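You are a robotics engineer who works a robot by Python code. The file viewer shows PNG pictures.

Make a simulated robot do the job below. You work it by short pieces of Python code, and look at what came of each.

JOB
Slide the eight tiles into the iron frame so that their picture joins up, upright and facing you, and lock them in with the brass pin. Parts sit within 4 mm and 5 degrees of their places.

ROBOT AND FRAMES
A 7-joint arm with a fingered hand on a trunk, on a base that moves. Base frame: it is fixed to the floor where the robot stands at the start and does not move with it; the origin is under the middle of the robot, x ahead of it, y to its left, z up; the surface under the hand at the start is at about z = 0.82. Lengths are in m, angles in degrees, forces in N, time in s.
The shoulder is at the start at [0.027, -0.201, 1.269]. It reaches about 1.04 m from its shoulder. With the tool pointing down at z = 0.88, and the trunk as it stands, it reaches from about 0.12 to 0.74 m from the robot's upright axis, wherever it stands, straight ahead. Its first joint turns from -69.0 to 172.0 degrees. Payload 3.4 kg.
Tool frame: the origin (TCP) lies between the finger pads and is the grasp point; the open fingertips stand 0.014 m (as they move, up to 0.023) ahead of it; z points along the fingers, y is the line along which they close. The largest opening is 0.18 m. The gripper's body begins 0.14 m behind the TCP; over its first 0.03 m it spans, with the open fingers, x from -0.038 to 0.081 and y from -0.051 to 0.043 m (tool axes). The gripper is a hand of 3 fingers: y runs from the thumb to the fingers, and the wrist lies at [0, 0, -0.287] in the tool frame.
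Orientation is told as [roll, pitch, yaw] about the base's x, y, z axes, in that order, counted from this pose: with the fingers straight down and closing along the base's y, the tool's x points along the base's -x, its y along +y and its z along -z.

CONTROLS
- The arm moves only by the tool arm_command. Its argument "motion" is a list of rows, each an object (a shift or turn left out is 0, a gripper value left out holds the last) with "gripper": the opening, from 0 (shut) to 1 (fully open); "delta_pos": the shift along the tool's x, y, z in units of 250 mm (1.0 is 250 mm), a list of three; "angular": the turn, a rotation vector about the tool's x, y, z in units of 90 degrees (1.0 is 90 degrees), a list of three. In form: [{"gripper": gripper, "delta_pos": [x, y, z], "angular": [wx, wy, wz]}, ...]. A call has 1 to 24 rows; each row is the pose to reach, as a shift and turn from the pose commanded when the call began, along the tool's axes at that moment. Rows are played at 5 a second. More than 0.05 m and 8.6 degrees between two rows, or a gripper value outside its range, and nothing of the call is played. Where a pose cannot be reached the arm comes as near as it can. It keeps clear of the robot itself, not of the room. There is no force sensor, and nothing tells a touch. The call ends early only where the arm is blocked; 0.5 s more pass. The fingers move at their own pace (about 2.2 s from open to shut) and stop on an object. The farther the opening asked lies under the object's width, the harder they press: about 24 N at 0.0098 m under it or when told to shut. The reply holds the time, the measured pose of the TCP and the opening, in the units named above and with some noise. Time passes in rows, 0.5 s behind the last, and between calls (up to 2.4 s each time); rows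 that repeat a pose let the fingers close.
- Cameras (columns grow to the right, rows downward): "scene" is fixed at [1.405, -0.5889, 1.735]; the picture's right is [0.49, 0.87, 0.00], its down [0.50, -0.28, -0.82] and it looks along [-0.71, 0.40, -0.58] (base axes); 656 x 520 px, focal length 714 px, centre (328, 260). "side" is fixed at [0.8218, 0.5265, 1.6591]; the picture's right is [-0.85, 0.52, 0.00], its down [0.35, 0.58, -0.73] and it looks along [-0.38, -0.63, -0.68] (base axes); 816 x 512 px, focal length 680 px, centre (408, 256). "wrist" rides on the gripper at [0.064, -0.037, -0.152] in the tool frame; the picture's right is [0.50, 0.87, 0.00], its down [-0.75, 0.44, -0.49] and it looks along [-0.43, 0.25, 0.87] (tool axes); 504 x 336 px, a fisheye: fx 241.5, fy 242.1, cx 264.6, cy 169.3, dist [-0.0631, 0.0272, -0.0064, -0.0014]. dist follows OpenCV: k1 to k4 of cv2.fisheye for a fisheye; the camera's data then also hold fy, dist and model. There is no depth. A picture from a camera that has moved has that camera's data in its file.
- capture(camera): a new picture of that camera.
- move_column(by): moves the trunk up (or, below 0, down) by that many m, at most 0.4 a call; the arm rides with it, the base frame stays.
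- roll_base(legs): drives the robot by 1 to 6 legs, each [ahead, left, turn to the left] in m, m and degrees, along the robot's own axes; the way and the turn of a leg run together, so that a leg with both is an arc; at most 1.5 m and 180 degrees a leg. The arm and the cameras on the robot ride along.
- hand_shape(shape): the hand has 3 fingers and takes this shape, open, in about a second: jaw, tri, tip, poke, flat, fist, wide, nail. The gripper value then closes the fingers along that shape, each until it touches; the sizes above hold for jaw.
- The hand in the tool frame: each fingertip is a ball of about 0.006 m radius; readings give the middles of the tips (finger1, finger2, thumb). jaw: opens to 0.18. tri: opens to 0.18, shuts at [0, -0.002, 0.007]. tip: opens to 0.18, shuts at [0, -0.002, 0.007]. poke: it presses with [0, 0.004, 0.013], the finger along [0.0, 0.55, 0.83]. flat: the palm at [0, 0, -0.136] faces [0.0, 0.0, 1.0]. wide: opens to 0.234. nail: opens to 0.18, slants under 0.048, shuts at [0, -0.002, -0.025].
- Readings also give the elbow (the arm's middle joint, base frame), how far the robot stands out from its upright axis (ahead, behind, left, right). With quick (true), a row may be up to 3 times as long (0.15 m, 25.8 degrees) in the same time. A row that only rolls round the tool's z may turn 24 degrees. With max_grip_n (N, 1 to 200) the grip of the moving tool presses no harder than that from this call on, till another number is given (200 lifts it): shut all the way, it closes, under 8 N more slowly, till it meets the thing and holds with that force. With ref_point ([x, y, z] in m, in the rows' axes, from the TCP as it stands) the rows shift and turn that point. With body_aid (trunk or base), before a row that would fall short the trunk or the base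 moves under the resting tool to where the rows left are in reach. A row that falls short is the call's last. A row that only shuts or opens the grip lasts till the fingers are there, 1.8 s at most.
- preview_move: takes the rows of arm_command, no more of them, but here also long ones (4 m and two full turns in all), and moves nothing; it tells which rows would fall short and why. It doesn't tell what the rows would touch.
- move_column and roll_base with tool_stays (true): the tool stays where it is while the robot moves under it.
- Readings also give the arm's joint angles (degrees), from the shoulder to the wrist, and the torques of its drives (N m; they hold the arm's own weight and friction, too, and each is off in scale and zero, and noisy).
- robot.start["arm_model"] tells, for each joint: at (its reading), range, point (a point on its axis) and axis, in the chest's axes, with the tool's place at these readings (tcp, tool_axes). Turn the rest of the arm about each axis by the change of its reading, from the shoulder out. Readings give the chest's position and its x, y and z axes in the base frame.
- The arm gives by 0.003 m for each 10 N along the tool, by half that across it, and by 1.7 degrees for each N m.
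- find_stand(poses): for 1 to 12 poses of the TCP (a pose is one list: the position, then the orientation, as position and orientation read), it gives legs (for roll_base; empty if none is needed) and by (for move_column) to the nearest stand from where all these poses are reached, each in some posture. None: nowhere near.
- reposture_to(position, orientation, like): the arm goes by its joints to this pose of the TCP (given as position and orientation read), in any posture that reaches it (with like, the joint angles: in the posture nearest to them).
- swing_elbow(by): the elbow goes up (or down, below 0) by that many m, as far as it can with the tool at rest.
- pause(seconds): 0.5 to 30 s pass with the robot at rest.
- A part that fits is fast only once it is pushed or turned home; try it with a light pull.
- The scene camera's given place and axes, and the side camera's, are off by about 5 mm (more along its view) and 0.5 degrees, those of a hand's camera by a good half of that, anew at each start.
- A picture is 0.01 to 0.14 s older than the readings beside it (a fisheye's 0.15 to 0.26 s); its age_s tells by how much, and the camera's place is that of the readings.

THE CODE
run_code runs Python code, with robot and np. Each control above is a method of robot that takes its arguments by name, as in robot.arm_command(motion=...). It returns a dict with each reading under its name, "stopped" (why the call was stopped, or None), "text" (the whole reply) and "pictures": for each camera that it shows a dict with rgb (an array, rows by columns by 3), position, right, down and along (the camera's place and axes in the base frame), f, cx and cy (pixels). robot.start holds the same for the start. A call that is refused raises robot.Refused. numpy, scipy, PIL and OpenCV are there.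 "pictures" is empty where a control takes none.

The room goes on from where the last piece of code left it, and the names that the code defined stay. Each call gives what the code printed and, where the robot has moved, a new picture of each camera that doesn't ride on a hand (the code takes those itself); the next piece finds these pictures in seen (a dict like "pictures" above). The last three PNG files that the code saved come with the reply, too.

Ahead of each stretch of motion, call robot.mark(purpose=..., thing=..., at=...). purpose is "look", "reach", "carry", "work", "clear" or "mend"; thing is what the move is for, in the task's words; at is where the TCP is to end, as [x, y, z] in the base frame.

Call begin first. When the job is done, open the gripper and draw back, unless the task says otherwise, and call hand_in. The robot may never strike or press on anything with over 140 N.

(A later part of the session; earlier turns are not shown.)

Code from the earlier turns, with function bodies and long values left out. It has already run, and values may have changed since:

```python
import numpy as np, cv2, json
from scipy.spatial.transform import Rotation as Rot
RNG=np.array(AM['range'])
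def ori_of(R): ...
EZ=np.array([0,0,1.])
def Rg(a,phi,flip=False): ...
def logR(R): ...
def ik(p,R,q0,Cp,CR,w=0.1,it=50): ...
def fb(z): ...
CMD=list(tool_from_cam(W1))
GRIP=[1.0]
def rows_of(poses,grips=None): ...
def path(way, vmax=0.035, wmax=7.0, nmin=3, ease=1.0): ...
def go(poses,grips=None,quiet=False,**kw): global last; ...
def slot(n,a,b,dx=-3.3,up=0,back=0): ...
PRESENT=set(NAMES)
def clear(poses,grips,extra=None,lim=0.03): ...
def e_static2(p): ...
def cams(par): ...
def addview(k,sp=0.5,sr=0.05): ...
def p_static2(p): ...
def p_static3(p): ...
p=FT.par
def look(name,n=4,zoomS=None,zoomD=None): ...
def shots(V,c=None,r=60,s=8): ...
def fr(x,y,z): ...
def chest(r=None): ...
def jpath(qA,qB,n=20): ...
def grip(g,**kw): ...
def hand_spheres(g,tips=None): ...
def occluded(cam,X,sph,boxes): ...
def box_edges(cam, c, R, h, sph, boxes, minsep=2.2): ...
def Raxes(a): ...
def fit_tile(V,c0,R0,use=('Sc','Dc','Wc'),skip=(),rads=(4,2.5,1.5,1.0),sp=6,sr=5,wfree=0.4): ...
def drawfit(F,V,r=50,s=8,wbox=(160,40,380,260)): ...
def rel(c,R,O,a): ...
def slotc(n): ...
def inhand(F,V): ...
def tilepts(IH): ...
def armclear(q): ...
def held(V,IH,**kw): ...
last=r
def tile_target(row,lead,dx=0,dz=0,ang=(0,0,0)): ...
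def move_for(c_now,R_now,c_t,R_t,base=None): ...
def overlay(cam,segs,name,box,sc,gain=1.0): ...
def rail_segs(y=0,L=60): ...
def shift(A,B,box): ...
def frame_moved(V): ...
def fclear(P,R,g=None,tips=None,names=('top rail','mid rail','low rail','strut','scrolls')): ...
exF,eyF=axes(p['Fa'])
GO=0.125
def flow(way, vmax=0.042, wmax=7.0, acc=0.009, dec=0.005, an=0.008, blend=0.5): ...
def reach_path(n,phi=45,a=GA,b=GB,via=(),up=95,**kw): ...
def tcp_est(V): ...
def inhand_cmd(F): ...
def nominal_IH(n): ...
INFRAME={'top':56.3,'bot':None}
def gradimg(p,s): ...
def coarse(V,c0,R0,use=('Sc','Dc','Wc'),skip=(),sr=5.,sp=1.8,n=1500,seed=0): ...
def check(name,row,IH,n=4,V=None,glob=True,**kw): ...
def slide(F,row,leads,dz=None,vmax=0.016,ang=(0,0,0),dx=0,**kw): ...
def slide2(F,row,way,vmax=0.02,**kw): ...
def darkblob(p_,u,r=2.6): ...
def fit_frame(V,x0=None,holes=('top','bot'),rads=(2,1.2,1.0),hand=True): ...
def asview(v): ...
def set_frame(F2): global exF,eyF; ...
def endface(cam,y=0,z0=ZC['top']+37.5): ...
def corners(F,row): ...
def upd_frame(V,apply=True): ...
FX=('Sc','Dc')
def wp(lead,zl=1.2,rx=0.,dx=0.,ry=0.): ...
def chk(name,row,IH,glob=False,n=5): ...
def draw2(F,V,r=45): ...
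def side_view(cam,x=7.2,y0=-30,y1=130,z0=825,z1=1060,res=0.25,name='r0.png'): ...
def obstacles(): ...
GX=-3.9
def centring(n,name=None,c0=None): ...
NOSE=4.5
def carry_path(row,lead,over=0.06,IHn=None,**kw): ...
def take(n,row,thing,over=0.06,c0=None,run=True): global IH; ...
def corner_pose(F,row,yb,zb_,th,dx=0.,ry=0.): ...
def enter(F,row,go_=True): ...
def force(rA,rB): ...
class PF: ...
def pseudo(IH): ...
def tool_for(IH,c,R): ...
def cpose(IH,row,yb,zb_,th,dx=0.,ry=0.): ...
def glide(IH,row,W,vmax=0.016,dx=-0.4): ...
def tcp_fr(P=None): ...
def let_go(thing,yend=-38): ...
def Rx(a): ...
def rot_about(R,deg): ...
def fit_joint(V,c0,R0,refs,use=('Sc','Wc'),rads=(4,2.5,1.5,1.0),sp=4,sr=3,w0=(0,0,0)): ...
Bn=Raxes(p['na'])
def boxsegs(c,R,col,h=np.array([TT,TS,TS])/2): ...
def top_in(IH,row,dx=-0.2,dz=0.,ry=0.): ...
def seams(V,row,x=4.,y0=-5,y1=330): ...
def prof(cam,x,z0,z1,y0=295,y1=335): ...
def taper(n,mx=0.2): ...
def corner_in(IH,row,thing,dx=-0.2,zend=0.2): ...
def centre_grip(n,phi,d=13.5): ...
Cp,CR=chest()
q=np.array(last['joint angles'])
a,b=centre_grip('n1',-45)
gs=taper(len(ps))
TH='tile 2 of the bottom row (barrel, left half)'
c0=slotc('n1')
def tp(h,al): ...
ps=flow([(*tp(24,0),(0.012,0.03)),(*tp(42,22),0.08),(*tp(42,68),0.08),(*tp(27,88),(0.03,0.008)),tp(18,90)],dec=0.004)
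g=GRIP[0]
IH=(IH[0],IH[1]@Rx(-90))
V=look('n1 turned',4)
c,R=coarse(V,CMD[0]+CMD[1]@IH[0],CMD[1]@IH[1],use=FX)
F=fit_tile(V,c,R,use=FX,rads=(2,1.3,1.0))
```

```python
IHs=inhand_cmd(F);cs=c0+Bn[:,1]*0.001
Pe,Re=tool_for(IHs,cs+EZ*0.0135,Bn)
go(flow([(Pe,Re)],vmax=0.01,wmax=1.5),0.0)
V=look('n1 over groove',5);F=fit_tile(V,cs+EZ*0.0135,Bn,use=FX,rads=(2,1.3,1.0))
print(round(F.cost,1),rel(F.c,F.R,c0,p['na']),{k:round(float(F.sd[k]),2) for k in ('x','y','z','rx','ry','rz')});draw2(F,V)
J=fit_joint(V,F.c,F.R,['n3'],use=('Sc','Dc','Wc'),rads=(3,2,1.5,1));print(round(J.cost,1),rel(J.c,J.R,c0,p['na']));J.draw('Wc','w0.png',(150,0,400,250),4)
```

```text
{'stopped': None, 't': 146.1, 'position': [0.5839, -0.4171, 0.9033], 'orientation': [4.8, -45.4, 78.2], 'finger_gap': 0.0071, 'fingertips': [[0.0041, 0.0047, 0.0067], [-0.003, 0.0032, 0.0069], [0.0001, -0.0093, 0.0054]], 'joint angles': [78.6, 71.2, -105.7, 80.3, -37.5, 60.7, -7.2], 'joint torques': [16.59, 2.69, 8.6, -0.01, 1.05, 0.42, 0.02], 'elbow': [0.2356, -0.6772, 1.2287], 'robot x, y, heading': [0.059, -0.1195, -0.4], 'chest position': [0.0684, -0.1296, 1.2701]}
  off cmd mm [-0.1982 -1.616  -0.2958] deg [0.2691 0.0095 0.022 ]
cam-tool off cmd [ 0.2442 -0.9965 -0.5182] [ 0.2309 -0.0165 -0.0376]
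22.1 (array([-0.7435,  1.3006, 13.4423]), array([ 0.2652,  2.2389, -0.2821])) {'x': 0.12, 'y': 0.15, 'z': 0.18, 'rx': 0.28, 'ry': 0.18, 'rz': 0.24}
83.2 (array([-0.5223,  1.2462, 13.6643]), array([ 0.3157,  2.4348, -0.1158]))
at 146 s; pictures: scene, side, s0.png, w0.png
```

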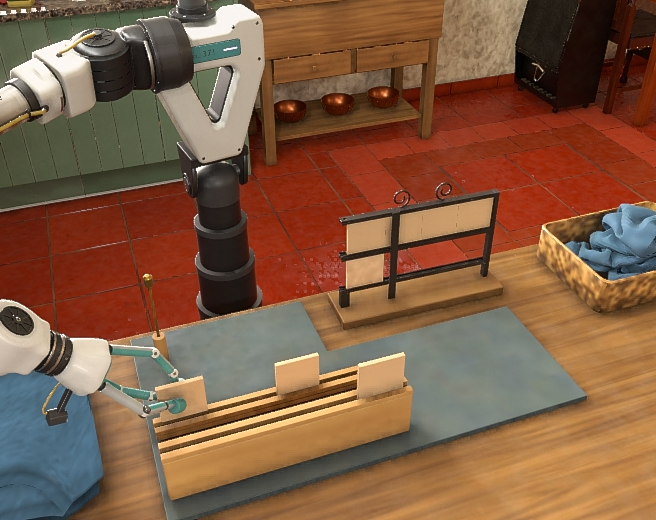

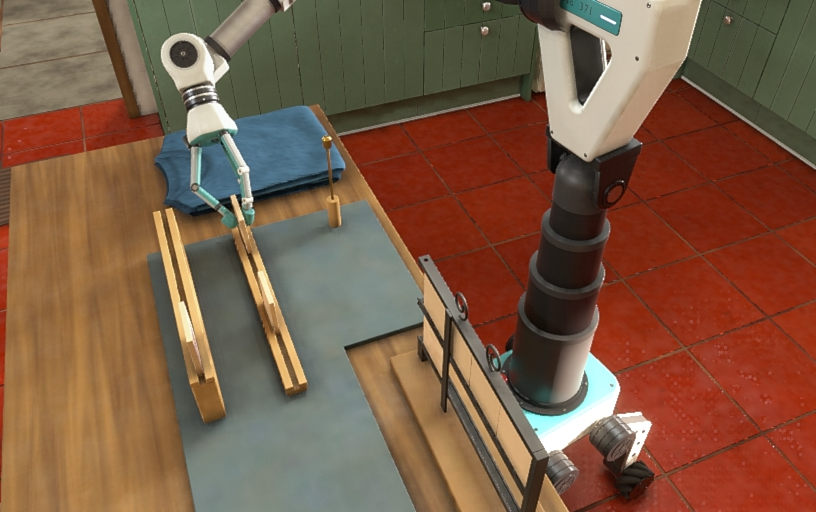

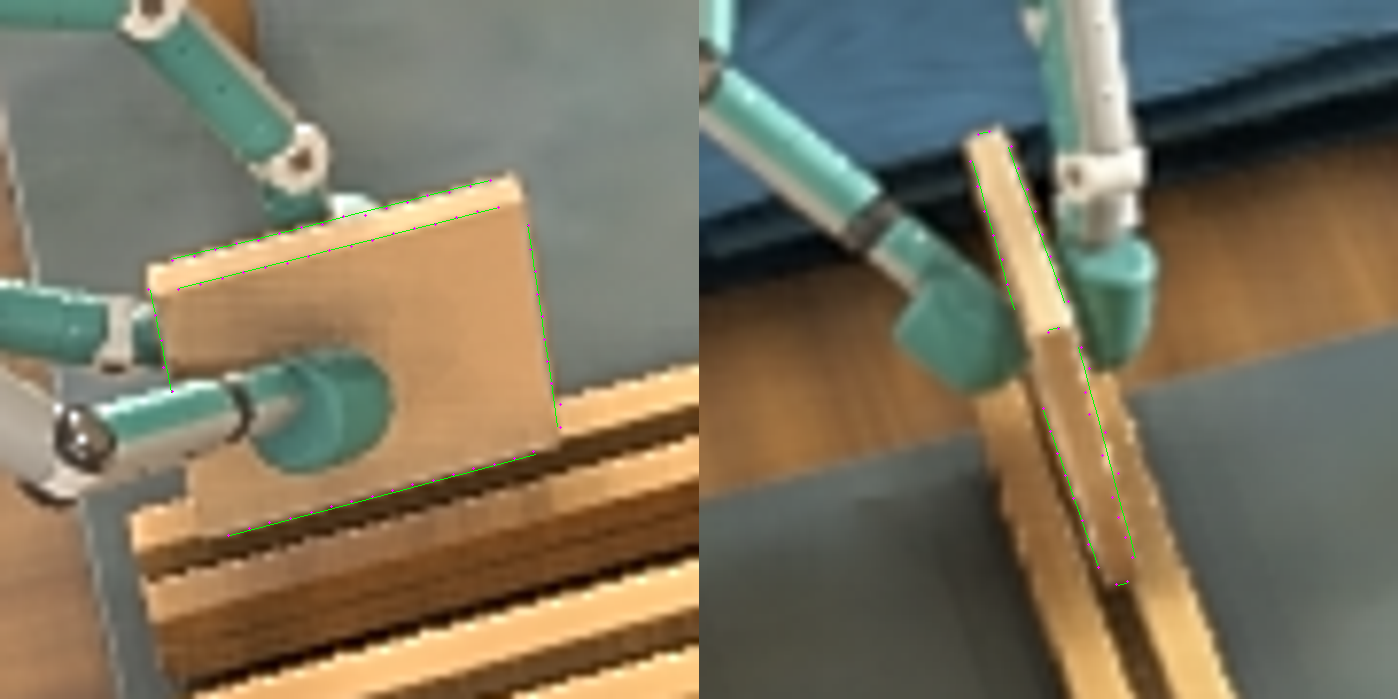

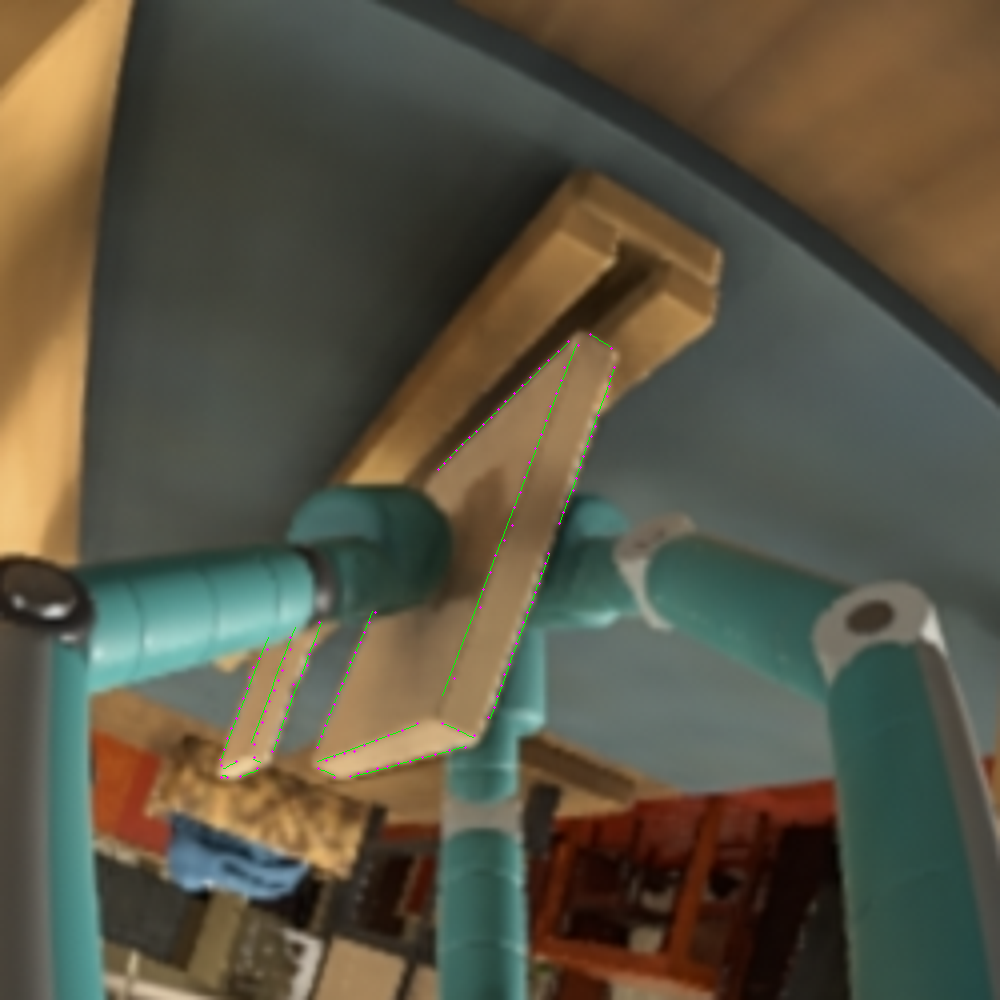

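```python
IHs=inhand_cmd(J);cs=c0+Bn[:,1]*0.0012-Bn[:,0]*0.0001
ps=[tool_for(IHs,cs+EZ*h*1e-3,Bn) for h in (13.2,12.2,9.5,6,2.5,0.6,0.0)]
ps[0]=((ps[0][0]*2+CMD[0])/3,Rot.from_rotvec(logR(ps[0][1]@CMD[1].T)*0.7).as_matrix()@CMD[1])
go(ps,0.0)
V=look('n1 in groove',5)
J=fit_joint(V,cs,Bn,['n3'],use=('Sc','Dc','Wc'),rads=(3,2,1.5,1));print(round(J.cost,1),rel(J.c,J.R,c0,p['na']));J.draw('Wc','w0.png',(150,0,400,250),4)
draw2(J,V)
```

```text
{'stopped': None, 't': 147.9, 'position': [0.5839, -0.4157, 0.8906], 'orientation': [1.5, -44.8, 80.6], 'finger_gap': 0.0071, 'fingertips': [[0.0041, 0.0047, 0.0067], [-0.003, 0.0032, 0.0069], [0.0001, -0.0093, 0.0054]], 'joint angles': [79.7, 71.8, -108.6, 81.8, -37.0, 57.1, -9.8], 'joint torques': [16.1, 2.07, 8.58, 0.0, 0.99, 0.29, -0.03], 'elbow': [0.2288, -0.6796, 1.2304], 'robot x, y, heading': [0.059, -0.1195, -0.4], 'chest position': [0.0682, -0.1291, 1.2708]}
  off cmd mm [-0.3797 -0.1675  0.7326] deg [-0.0458  0.1828 -0.0288]
cam-tool off cmd [-0.2436 -1.2108 -0.0505] [-0.1697  0.1455 -0.1825]
72.6 (array([-0.2999,  0.1728,  0.265 ]), array([-0.1006, -0.7464, -0.2834]))
at 148 s; pictures: scene, side, w0.png, s0.png
```

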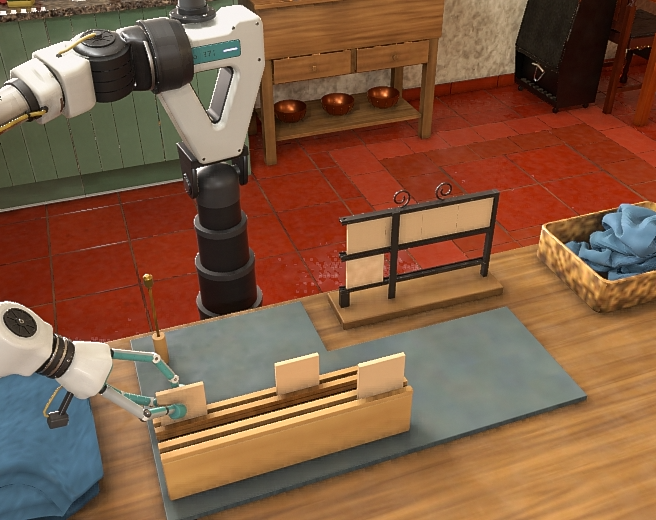

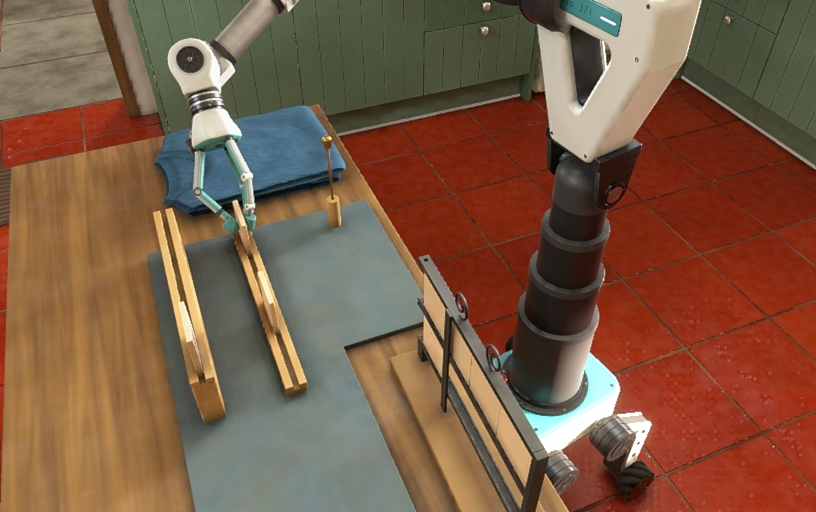

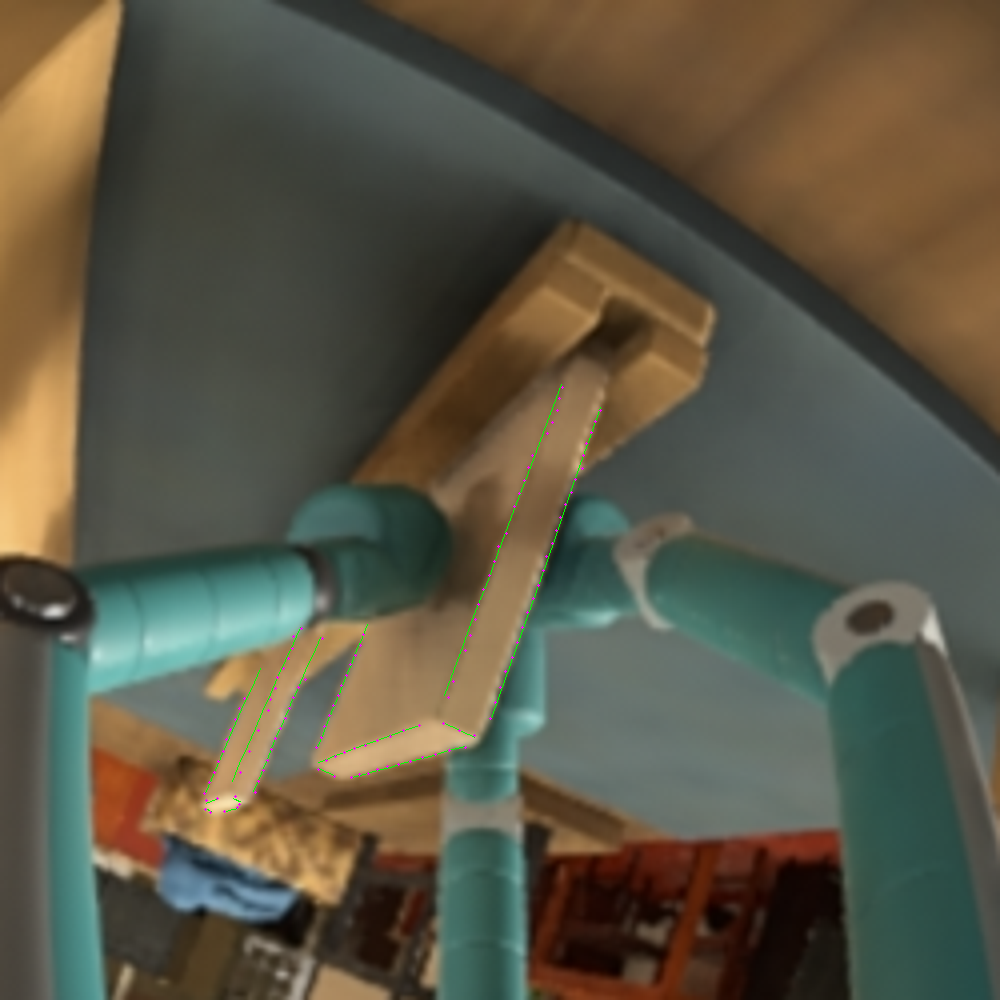

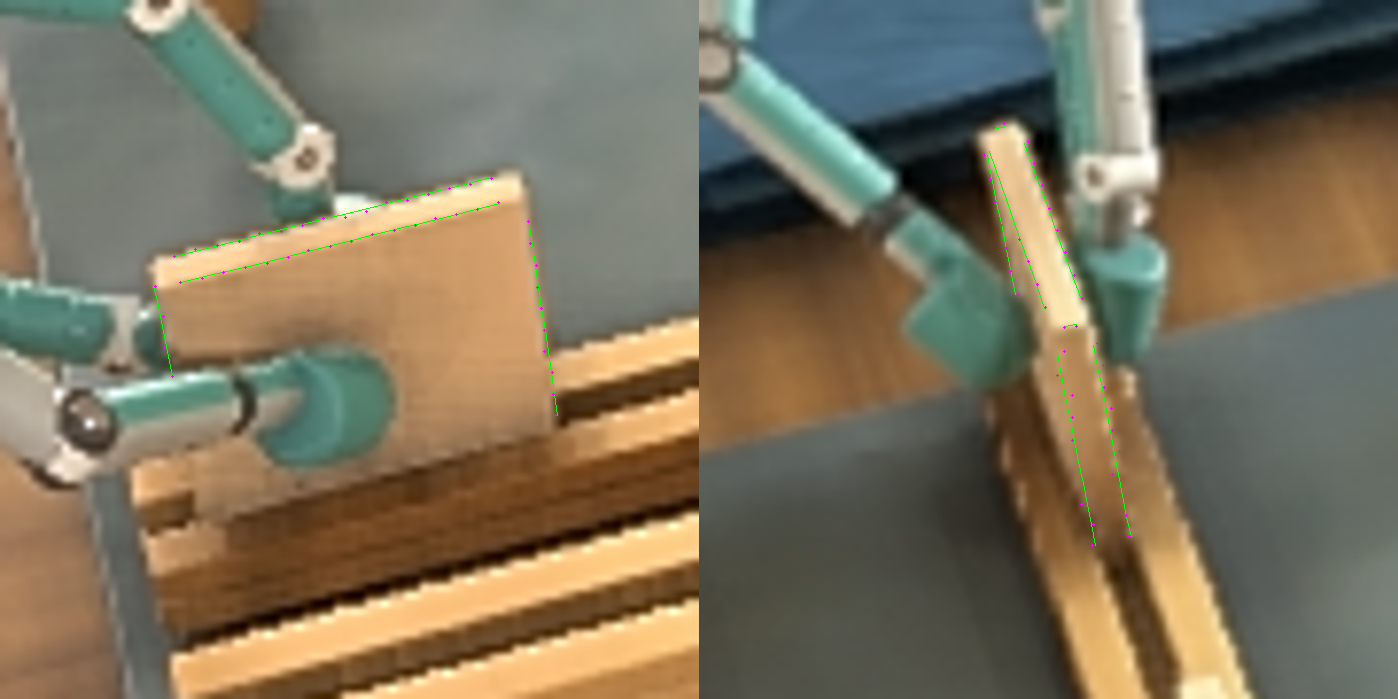

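```python
PRESENT.add('n1')
Pg,Rgp=slot('n1',46.2,27.5,GX),Rg(p['na'],-45,True)
Pm=(CMD[0]+Pg)/2+EZ*0.035
ps=flow([(CMD[0]+EZ*0.012,CMD[1],(0.01,0.05)),(Pm,Rg(p['na'],0,True)),(Pg,Rgp)],acc=0.008,dec=0.005)
n=len(ps);gs=[min(0.24,GO+0.04*i,GO+0.04*(n-1-i)) for i in range(n)]
g0=GRIP[0];GRIP[0]=0.11;clear(ps,gs,lim=0.04);GRIP[0]=g0
robot.mark(purpose='clear',thing=TH,at=[float(x) for x in CMD[0]])
grip(0.11,quiet=True)
robot.mark(purpose='reach',thing=TH+', new grip for the second quarter turn',at=[float(x) for x in Pg])
go(ps,gs)
V,F=centring('n1')
drawfit(F,V,wbox=(120,20,420,320))
```

```text
rows 20 clearance: {('rack n', 'finger'): (np.float64(4.8), 0), ('rack f', 'finger'): (np.float64(39.0), 0), ('n1', 'finger'): (np.float64(2.2), 0), ('table', 'finger'): (np.float64(28.1), 0)}
{'stopped': None, 't': 153.9, 'position': [0.5871, -0.3964, 0.8948], 'orientation': [0.2, 44.9, 80.9], 'finger_gap': 0.0215, 'fingertips': [[0.0101, 0.006, 0.0053], [-0.007, 0.0057, 0.0046], [0.0007, -0.0132, 0.0059]], 'joint angles': [101.4, 20.1, -130.7, 78.9, -92.5, 96.5, 64.2], 'joint torques': [26.14, -1.87, 6.31, -2.17, 0.26, 0.71, 0.08], 'elbow': [0.451, -0.4319, 1.3091], 'robot x, y, heading': [0.059, -0.1195, -0.4], 'chest position': [0.0696, -0.1255, 1.2666]}
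  off cmd mm [0.6271 0.9034 0.9545] deg [0.1213 0.1238 0.015 ]
cam-tool off cmd [0.7739 1.1136 0.2401] [ 0.1458  0.1972 -0.1042]
cost 28 tile vs slot (array([-0.6636,  0.8853, -0.3641]), array([-0.3224,  1.0458, -0.6375]))
TCP-tile centre: cmd [-3.2  7.8 10.4] reading [-2.8  8.8 11.3] cam [-2.7  9.  10.6] vision [-3.2  7.5 11.7]
at 154 s; pictures: scene, side, s0.png, w0.png
```

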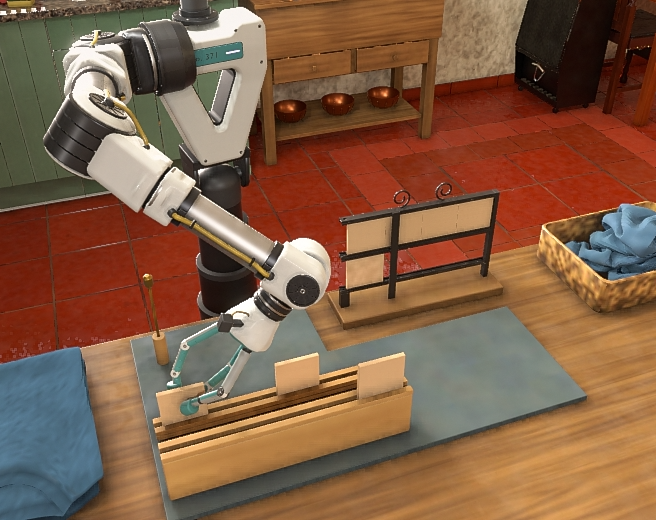

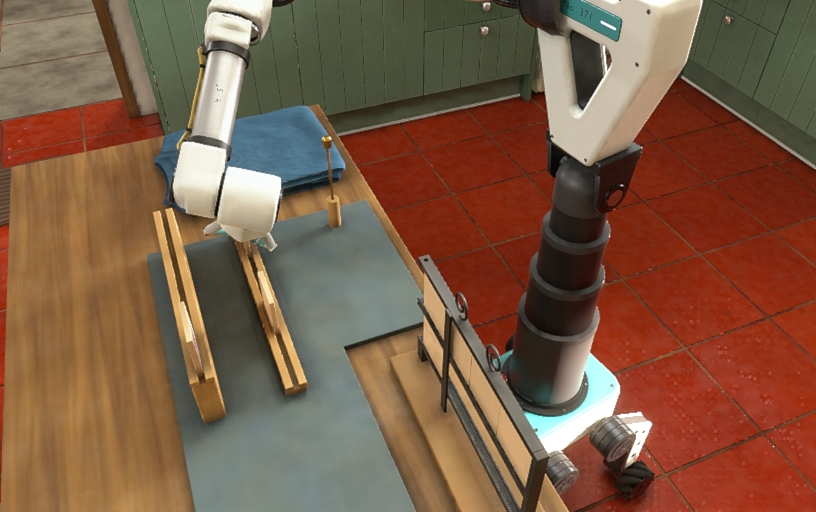

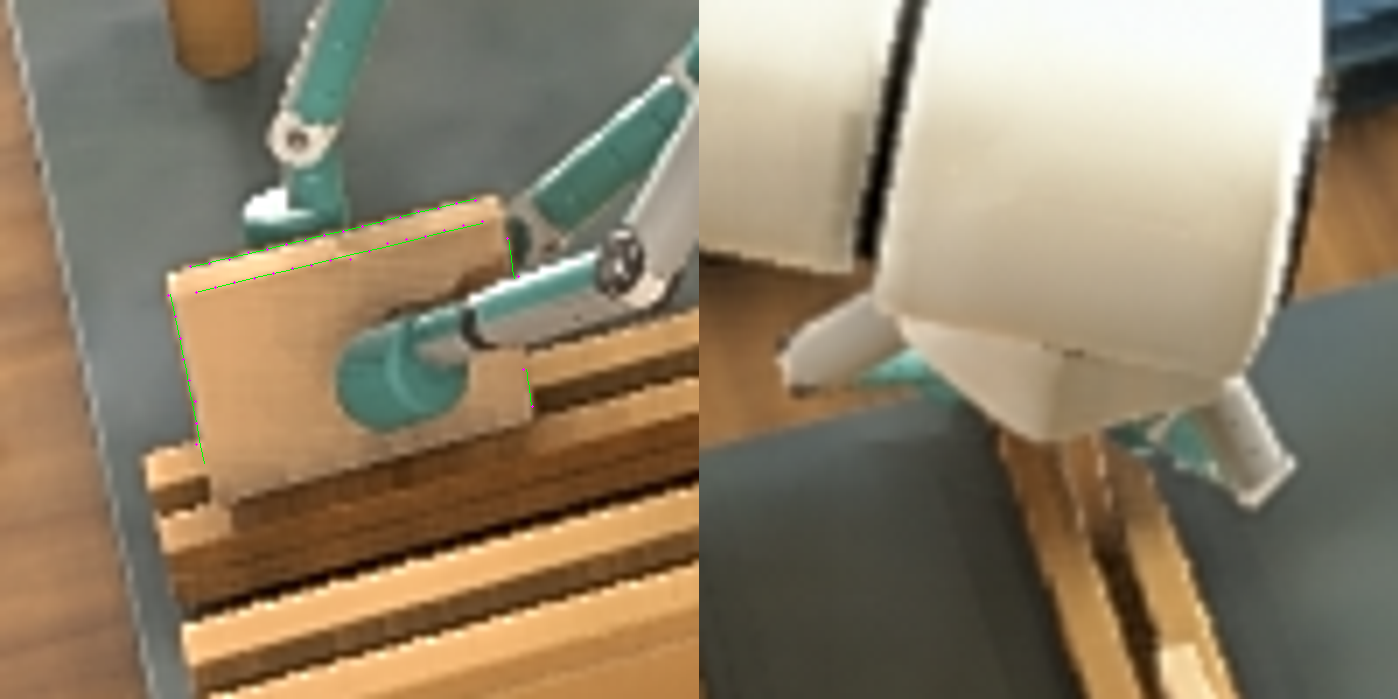

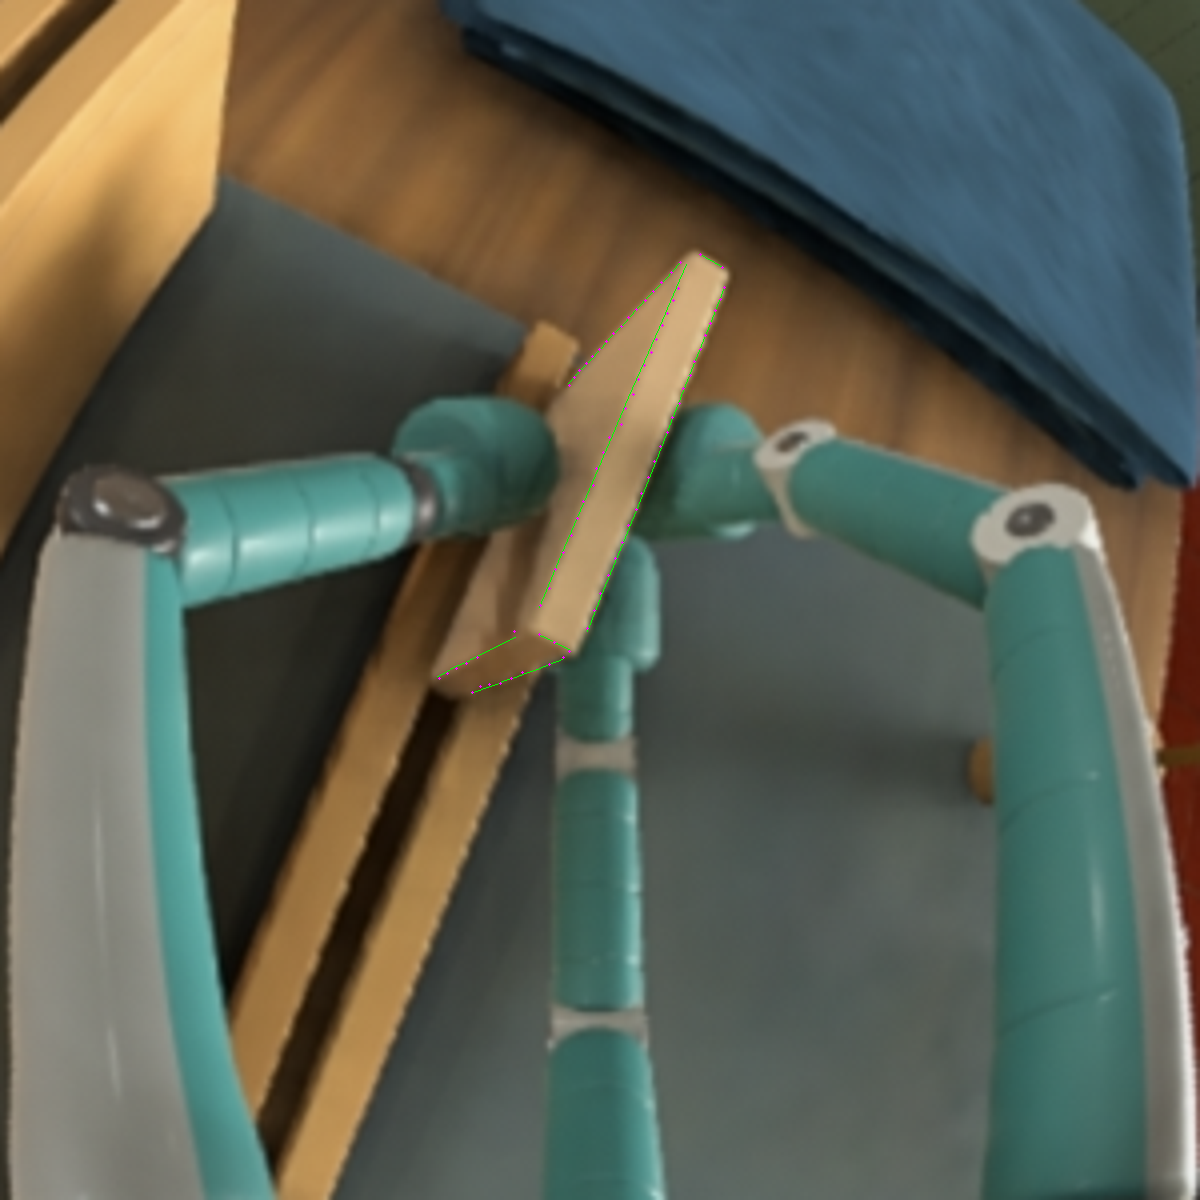

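```python
c0=slotc('n1')+Bn@np.array([-0.4,0.8,0])*1e-3
IH=(CMD[1].T@(c0-CMD[0]),CMD[1].T@Bn@Rx(-90))
ps=carry_path('bot',-17,over=0.06)
g=GRIP[0];GRIP[0]=0;clear(ps[1:],0.0,extra=tilepts(IH),lim=0.06);GRIP[0]=g
print(ori_of(ps[-1][1]),[round(float(((q[0]+tilepts(IH)@q[1].T)[:,2].min()*1e3-857.1)),1) for q in ps])
print(np.array([q[0]-0.287*q[1][:,2] for q in ps])[::2].round(3))
print(robot.preview_move(motion=rows_of(ps[:24],None))['text'][:200])
```

```text
rows 22 clearance: {('rack n', 'finger'): (np.float64(20.4), 0), ('rack n', 'held'): (np.float64(-3.6), 0), ('rack f', 'finger'): (np.float64(44.6), 0), ('n3', 'finger'): (np.float64(49.6), 0), ('n3', 'body'): (np.float64(51.3), 0), ('table', 'finger'): (np.float64(43.6), 0), ('table', 'held'): (np.float64(19.7), 0), ('n3', 'held'): (np.float64(54.7), 7), ('pin', 'camera'): (np.float64(48.7), 15), ('pin', 'body'): (np.float64(39.1), 19), ('mid rail', 'held'): (np.float64(20.1), 21), ('low rail', 'held'): (np.float64(14.2), 21), ('board', 'held'): (np.float64(41.9), 21), ('tiles top', 'held'): (np.float64(34.1), 21), ('tiles bot', 'held'): (np.float64(27.2), 21), ('mid rail', 'finger'): (np.float64(45.1), 21), ('tiles bot', 'finger'): (np.float64(56.0), 21)}
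[ -0.     -49.5     79.3326] [-4.4, 10.5, 27.8, 37.0, 40.4, 37.9, 33.0, 28.6, 25.2, 22.6, 21.0, 20.3, 20.5, 21.7, 23.5, 25.7, 28.1, 30.0, 29.9, 27.1, 24.5, 22.6, 21.7]
[[ 0.619 -0.197  1.103]
 [ 0.617 -0.198  1.14 ]
 [ 0.604 -0.203  1.177]
 [ 0.578 -0.219  1.207]
 [ 0.546 -0.244  1.227]
 [ 0.513 -0.272  1.231]
 [ 0.48  -0.3    1.218]
 [ 0.449 -0.323  1.191]
 [ 0.426 -0.336  1.159]
 [ 0.408 -0.337  1.132]
 [ 0.398 -0.324  1.116]
 [ 0.396 -0.312  1.113]]
every row is in reach
fingertips at the last pose, as now bent (base frame): [[0.43, -0.098, 0.916], [0.432, -0.087, 0.929], [0.45, -0.095, 0.922]]
at 154 s; pictures: scene, side
```

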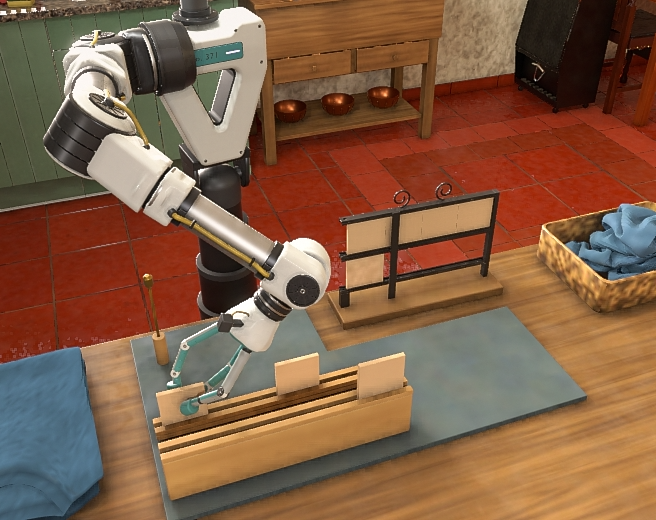

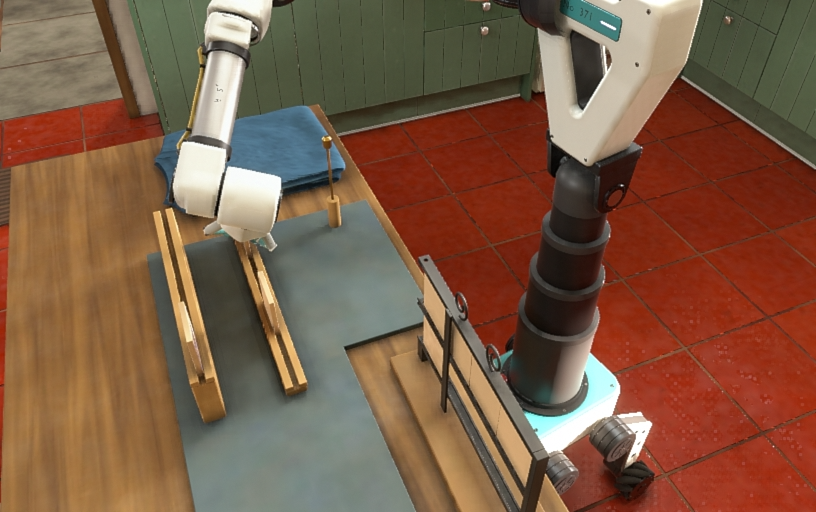

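```python
c,R=tile_target('bot',-17,dz=-1.5,ang=(NOSE,0,0));Pe,Re=tool_for(IH,c,R)
up=CMD[0]+EZ*0.06;Pp,Rp=tool_for(IH,c-eyF*0.04+exF*0.014+EZ*0.012,R@Rx(-11))
ps=flow([(up,CMD[1],(0.042,0.08)),(Pp,Rp,(0.08,0.03)),(Pe,Re)])
g=GRIP[0];GRIP[0]=0;clear(ps[1:],0.0,extra=tilepts(IH),lim=0.07);GRIP[0]=g
grip(0.0,quiet=True)
robot.mark(purpose='carry',thing=TH,at=[float(x) for x in Pe])
go([tuple(CMD)]*2+ps,0.0)
V,F,IH2=chk('n1 at mouth','bot',IH,glob=True)
draw2(F,V)
```

```text
rows 22 clearance: {('rack n', 'finger'): (np.float64(20.2), 0), ('rack n', 'held'): (np.float64(-3.8), 0), ('rack f', 'finger'): (np.float64(44.5), 0), ('n3', 'finger'): (np.float64(49.6), 0), ('n3', 'body'): (np.float64(51.2), 0), ('table', 'finger'): (np.float64(43.5), 0), ('table', 'held'): (np.float64(19.5), 0), ('n3', 'held'): (np.float64(56.6), 6), ('pin', 'camera'): (np.float64(60.1), 15), ('mid rail', 'held'): (np.float64(20.1), 21), ('low rail', 'held'): (np.float64(14.2), 21), ('tiles top', 'held'): (np.float64(34.1), 21), ('tiles bot', 'held'): (np.float64(27.2), 21), ('board', 'held'): (np.float64(41.9), 21), ('mid rail', 'finger'): (np.float64(45.1), 21), ('pin', 'body'): (np.float64(43.8), 21), ('tiles bot', 'finger'): (np.float64(56.0), 21), ('tiles top', 'finger'): (np.float64(61.6), 21), ('low rail', 'finger'): (np.float64(61.8), 21)}
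{'stopped': None, 't': 161.8, 'position': [0.437, -0.0985, 0.9265], 'orientation': [0.0, -48.8, 79.1], 'finger_gap': 0.0135, 'fingertips': [[0.0002, 0.0028, 0.0059], [-0.0068, 0.0029, 0.0049], [-0.0003, -0.0117, 0.005]], 'joint angles': [83.8, 58.3, -110.2, 124.2, -91.7, 23.4, 67.6], 'joint torques': [16.37, -0.3, 7.47, 3.5, 0.75, -0.51, 0.02], 'elbow': [0.3083, -0.6363, 1.2258], 'robot x, y, heading': [0.059, -0.1195, -0.4], 'chest position': [0.0688, -0.1279, 1.2679]}
  off cmd mm [ 0.5494  0.8577 -0.503 ] deg [-0.0949  0.0181 -0.2326]
{'stopped': None, 't': 162.4, 'position': [0.4374, -0.0958, 0.9254], 'orientation': [-0.2, -49.3, 79.1], 'finger_gap': 0.0135, 'fingertips': [[0.0002, 0.0028, 0.0059], [-0.0068, 0.0029, 0.0049], [-0.0003, -0.0117, 0.005]], 'joint angles': [83.4, 58.2, -110.2, 124.2, -92.1, 22.7, 67.7], 'joint torques': [15.71, -0.26, 7.66, 3.61, 0.72, -0.53, 0.04], 'elbow': [0.3084, -0.6327, 1.2257], 'robot x, y, heading': [0.059, -0.1195, -0.4], 'chest position': [0.0689, -0.1278, 1.2679]}
  off cmd mm [ 1.3136  1.3428 -0.8411] deg [-0.2208 -0.0904 -0.3845]
cam-tool off cmd [0.7638 0.8587 1.1256] [-0.208   0.0156 -0.1548]
frame moved x,y [-0.15 -0.05] yaw 0.04 cost 61.5 | from start [2.  3.4 0.2]
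coarse [-58.8, -58.7, -58.7, -58.6, -58.6, -58.6, -58.6, -58.2]
cost 23.1 sd [0.1, 0.18, 0.19, 0.24, 0.16, 0.17] tile x,lead,z [  2.41 -13.06   3.27] ang [ 3.95  3.54 -6.57] | in hand [-7.7 -5.9 12.6] slip [1.6 4.5 4.6] [-0.54  3.28 -6.71]
lead bottom [  4.62 -10.69   5.87]
lead top [  8.94 -16.11   5.55]
at 162 s; pictures: scene, side, s0.png
```

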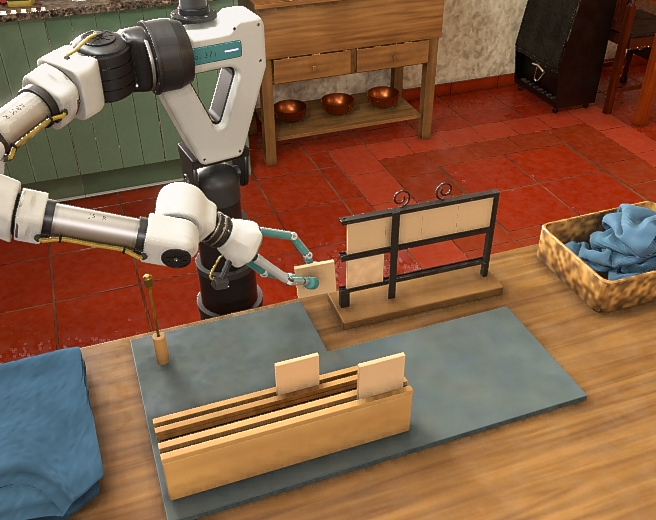

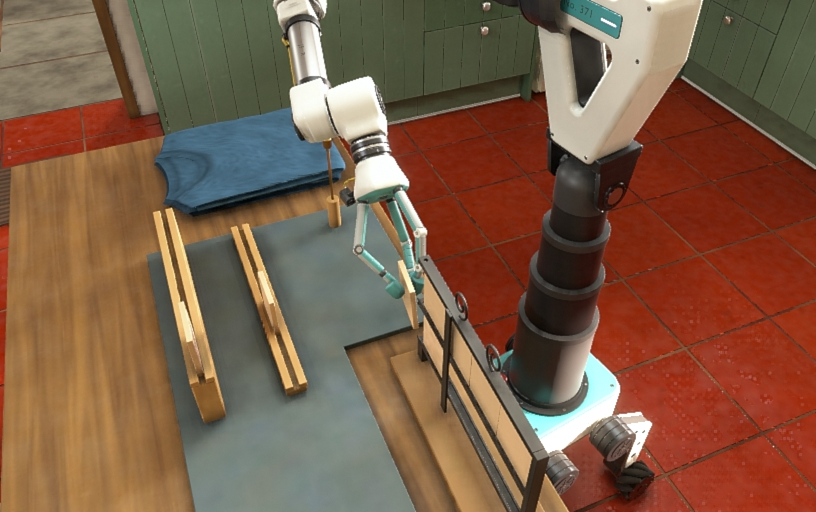

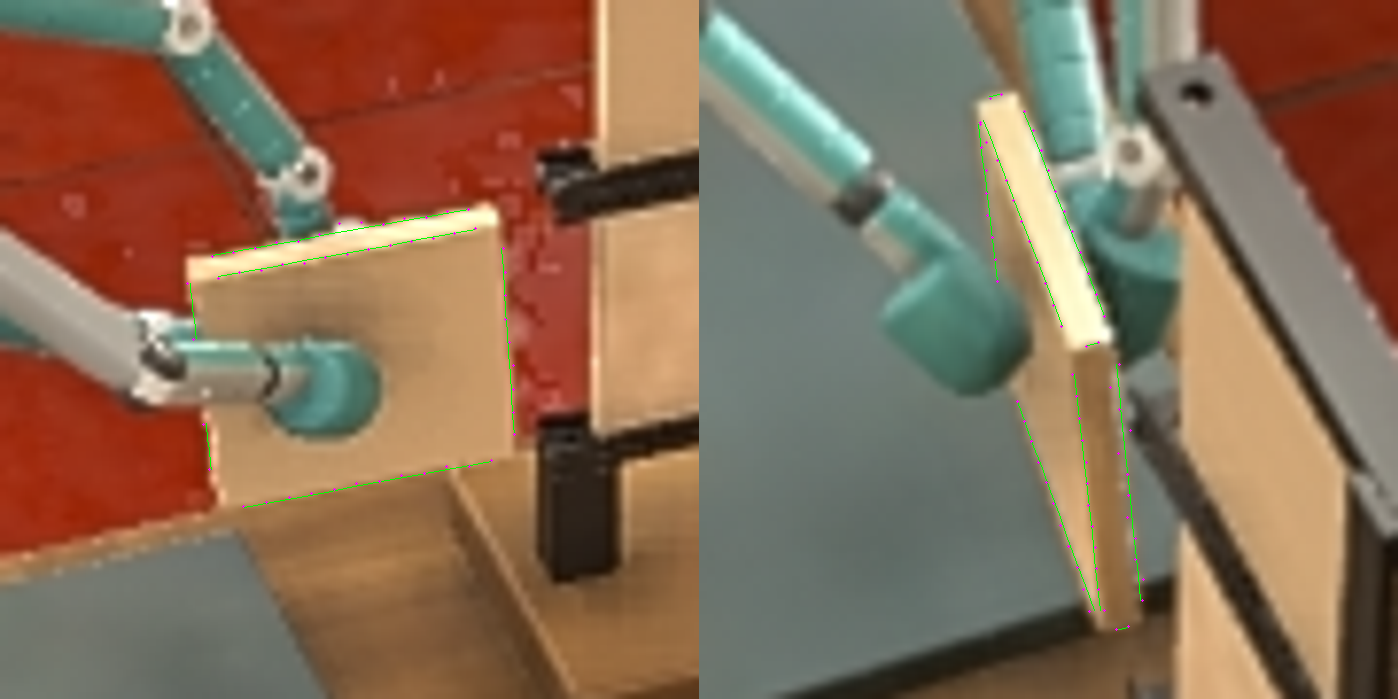

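```python
IH=IH2
pt=glide(IH,'bot',[(15,0.1,1.5,0),(46,0.3,0,0),(88,0.3,0,0)],dx=-0.5);clear(pt,0.0,lim=0.03)
ps=flow([(*cpose(IH,'bot',-8,2.6,4.6,dx=-0.2),0.002),cpose(IH,'bot',-3,2.0,4.8,dx=-0.2)],vmax=0.008,wmax=2.5,acc=0.005,dec=0.003,an=0.005)
robot.mark(purpose='work',thing=TH,at=[float(x) for x in cpose(IH,'bot',88,0,0)[0]])
go(ps,0.0)
V,F,IH2=chk('n1 before mouth','bot',IH)
draw2(F,V)
```

```text
rows 11 clearance: {('mid rail', 'finger'): (np.float64(4.2), 7), ('tiles bot', 'finger'): (np.float64(-7.7), 10), ('low rail', 'finger'): (np.float64(15.1), 8), ('tiles top', 'finger'): (np.float64(11.6), 9), ('top rail', 'finger'): (np.float64(18.5), 10)}
{'stopped': None, 't': 164.0, 'position': [0.4359, -0.0903, 0.9208], 'orientation': [-6.0, -50.1, 90.4], 'finger_gap': 0.0135, 'fingertips': [[0.0002, 0.0028, 0.0059], [-0.0068, 0.0029, 0.0049], [-0.0003, -0.0117, 0.005]], 'joint angles': [80.1, 57.7, -109.1, 121.8, -83.9, 22.5, 50.5], 'joint torques': [16.22, 0.33, 7.14, 3.41, 0.74, -0.48, 0.03], 'elbow': [0.3088, -0.6328, 1.2103], 'robot x, y, heading': [0.059, -0.1195, -0.4], 'chest position': [0.069, -0.1278, 1.2679]}
  off cmd mm [-0.3121  0.305  -0.3446] deg [ 0.1291 -0.0043  0.0653]
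cam-tool off cmd [-0.1047 -1.4157  0.1582] [ 0.0842 -0.0665 -0.1418]
frame moved x,y [-0.13 -0.24] yaw 0.04 cost 50.4 | from start [2.  3.2 0.2]
cost 12.5 sd [0.12, 0.16, 0.18, 0.24, 0.17, 0.2] tile x,lead,z [-0.61 -6.66 -2.03] ang [ 5.16  0.12 -0.03] | in hand [-6.7 -5.4 12.6] slip [-0.4 -0.7 -0.7] [ 0.36  0.12 -0.04]
lead bottom [-0.66 -3.44  1.49]
lead top [ -0.51 -10.18   1.19]
at 164 s; pictures: scene, side, s0.png
```

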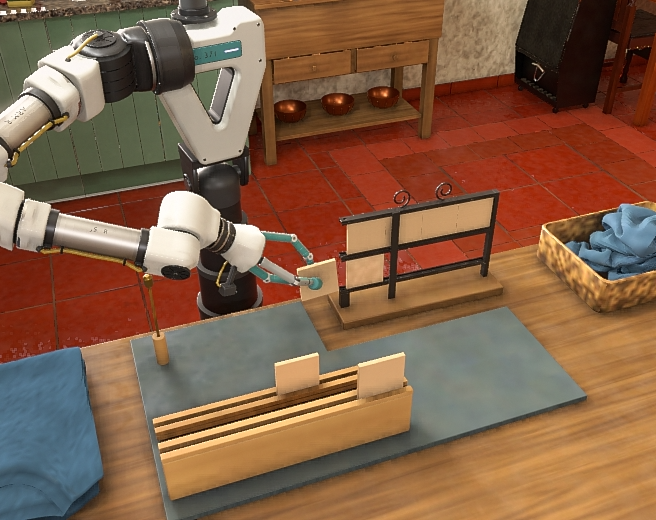

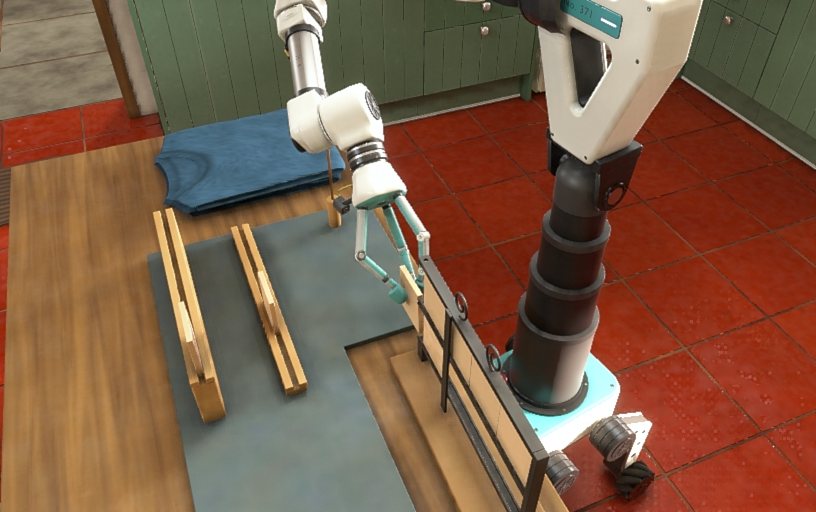

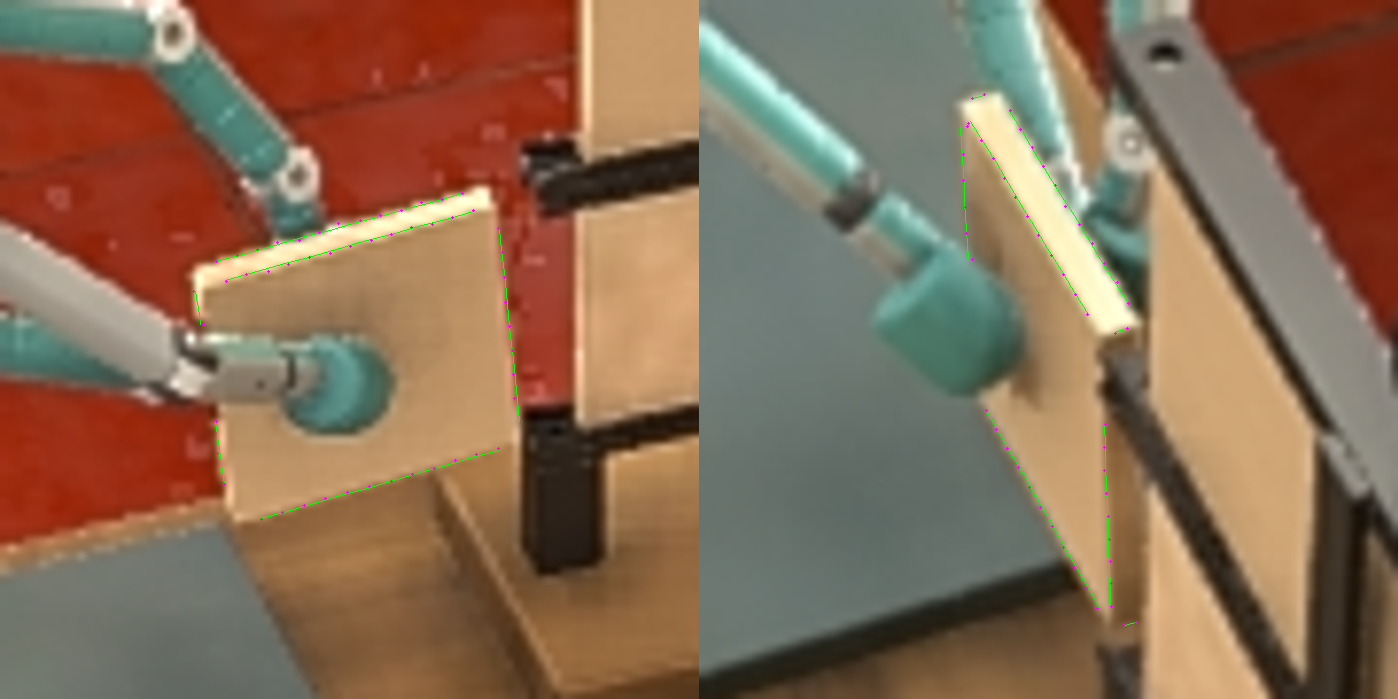

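```python
IH=IH2
W=[(-0.5,1.8,5.1),(2.6,1.5,5.1),(3.8,0.0,4.8),(4.2,-0.8,4.0),(5.5,-0.9,3.4),(8,-0.8,3.0),(10.5,-0.6,2.8)]
go([cpose(IH,'bot',y,z,th,dx=-0.1) for y,z,th in W],0.0)
V,F,IH2=chk('n1 both in','bot',IH)
draw2(F,V)
```

```text
{'stopped': None, 't': 165.9, 'position': [0.44, -0.0726, 0.9213], 'orientation': [-5.6, -47.9, 90.0], 'finger_gap': 0.0135, 'fingertips': [[0.0002, 0.0028, 0.0059], [-0.0068, 0.0029, 0.0049], [-0.0003, -0.0117, 0.005]], 'joint angles': [83.5, 53.0, -110.1, 121.2, -90.0, 24.0, 60.9], 'joint torques': [18.08, -0.33, 7.74, 3.07, 0.73, -0.39, 0.03], 'elbow': [0.3357, -0.6116, 1.2226], 'robot x, y, heading': [0.0591, -0.1195, -0.4], 'chest position': [0.0685, -0.1271, 1.2701]}
  off cmd mm [0.4168 2.8793 0.0141] deg [ 0.2686 -0.0665 -0.062 ]
cam-tool off cmd [-0.4789  1.792   1.6016] [ 0.1453 -0.1196 -0.0774]
frame moved x,y [-0.24  1.8 ] yaw 0.05 cost 49.0 | from start [2.3 5.2 0.2]
frame updated
cost 24.1 sd [0.13, 0.16, 0.2, 0.37, 0.18, 0.25] tile x,lead,z [-0.43  8.14 -1.23] ang [2.56 0.18 0.26] | in hand [-8.5 -5.  12.7] slip [-0.6  1.3  1.2] [-0.24  0.18  0.2 ]
lead bottom [-0.72  9.78  0.48]
lead top [-0.47  6.43  0.41]
at 166 s; pictures: scene, side, s0.png
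```

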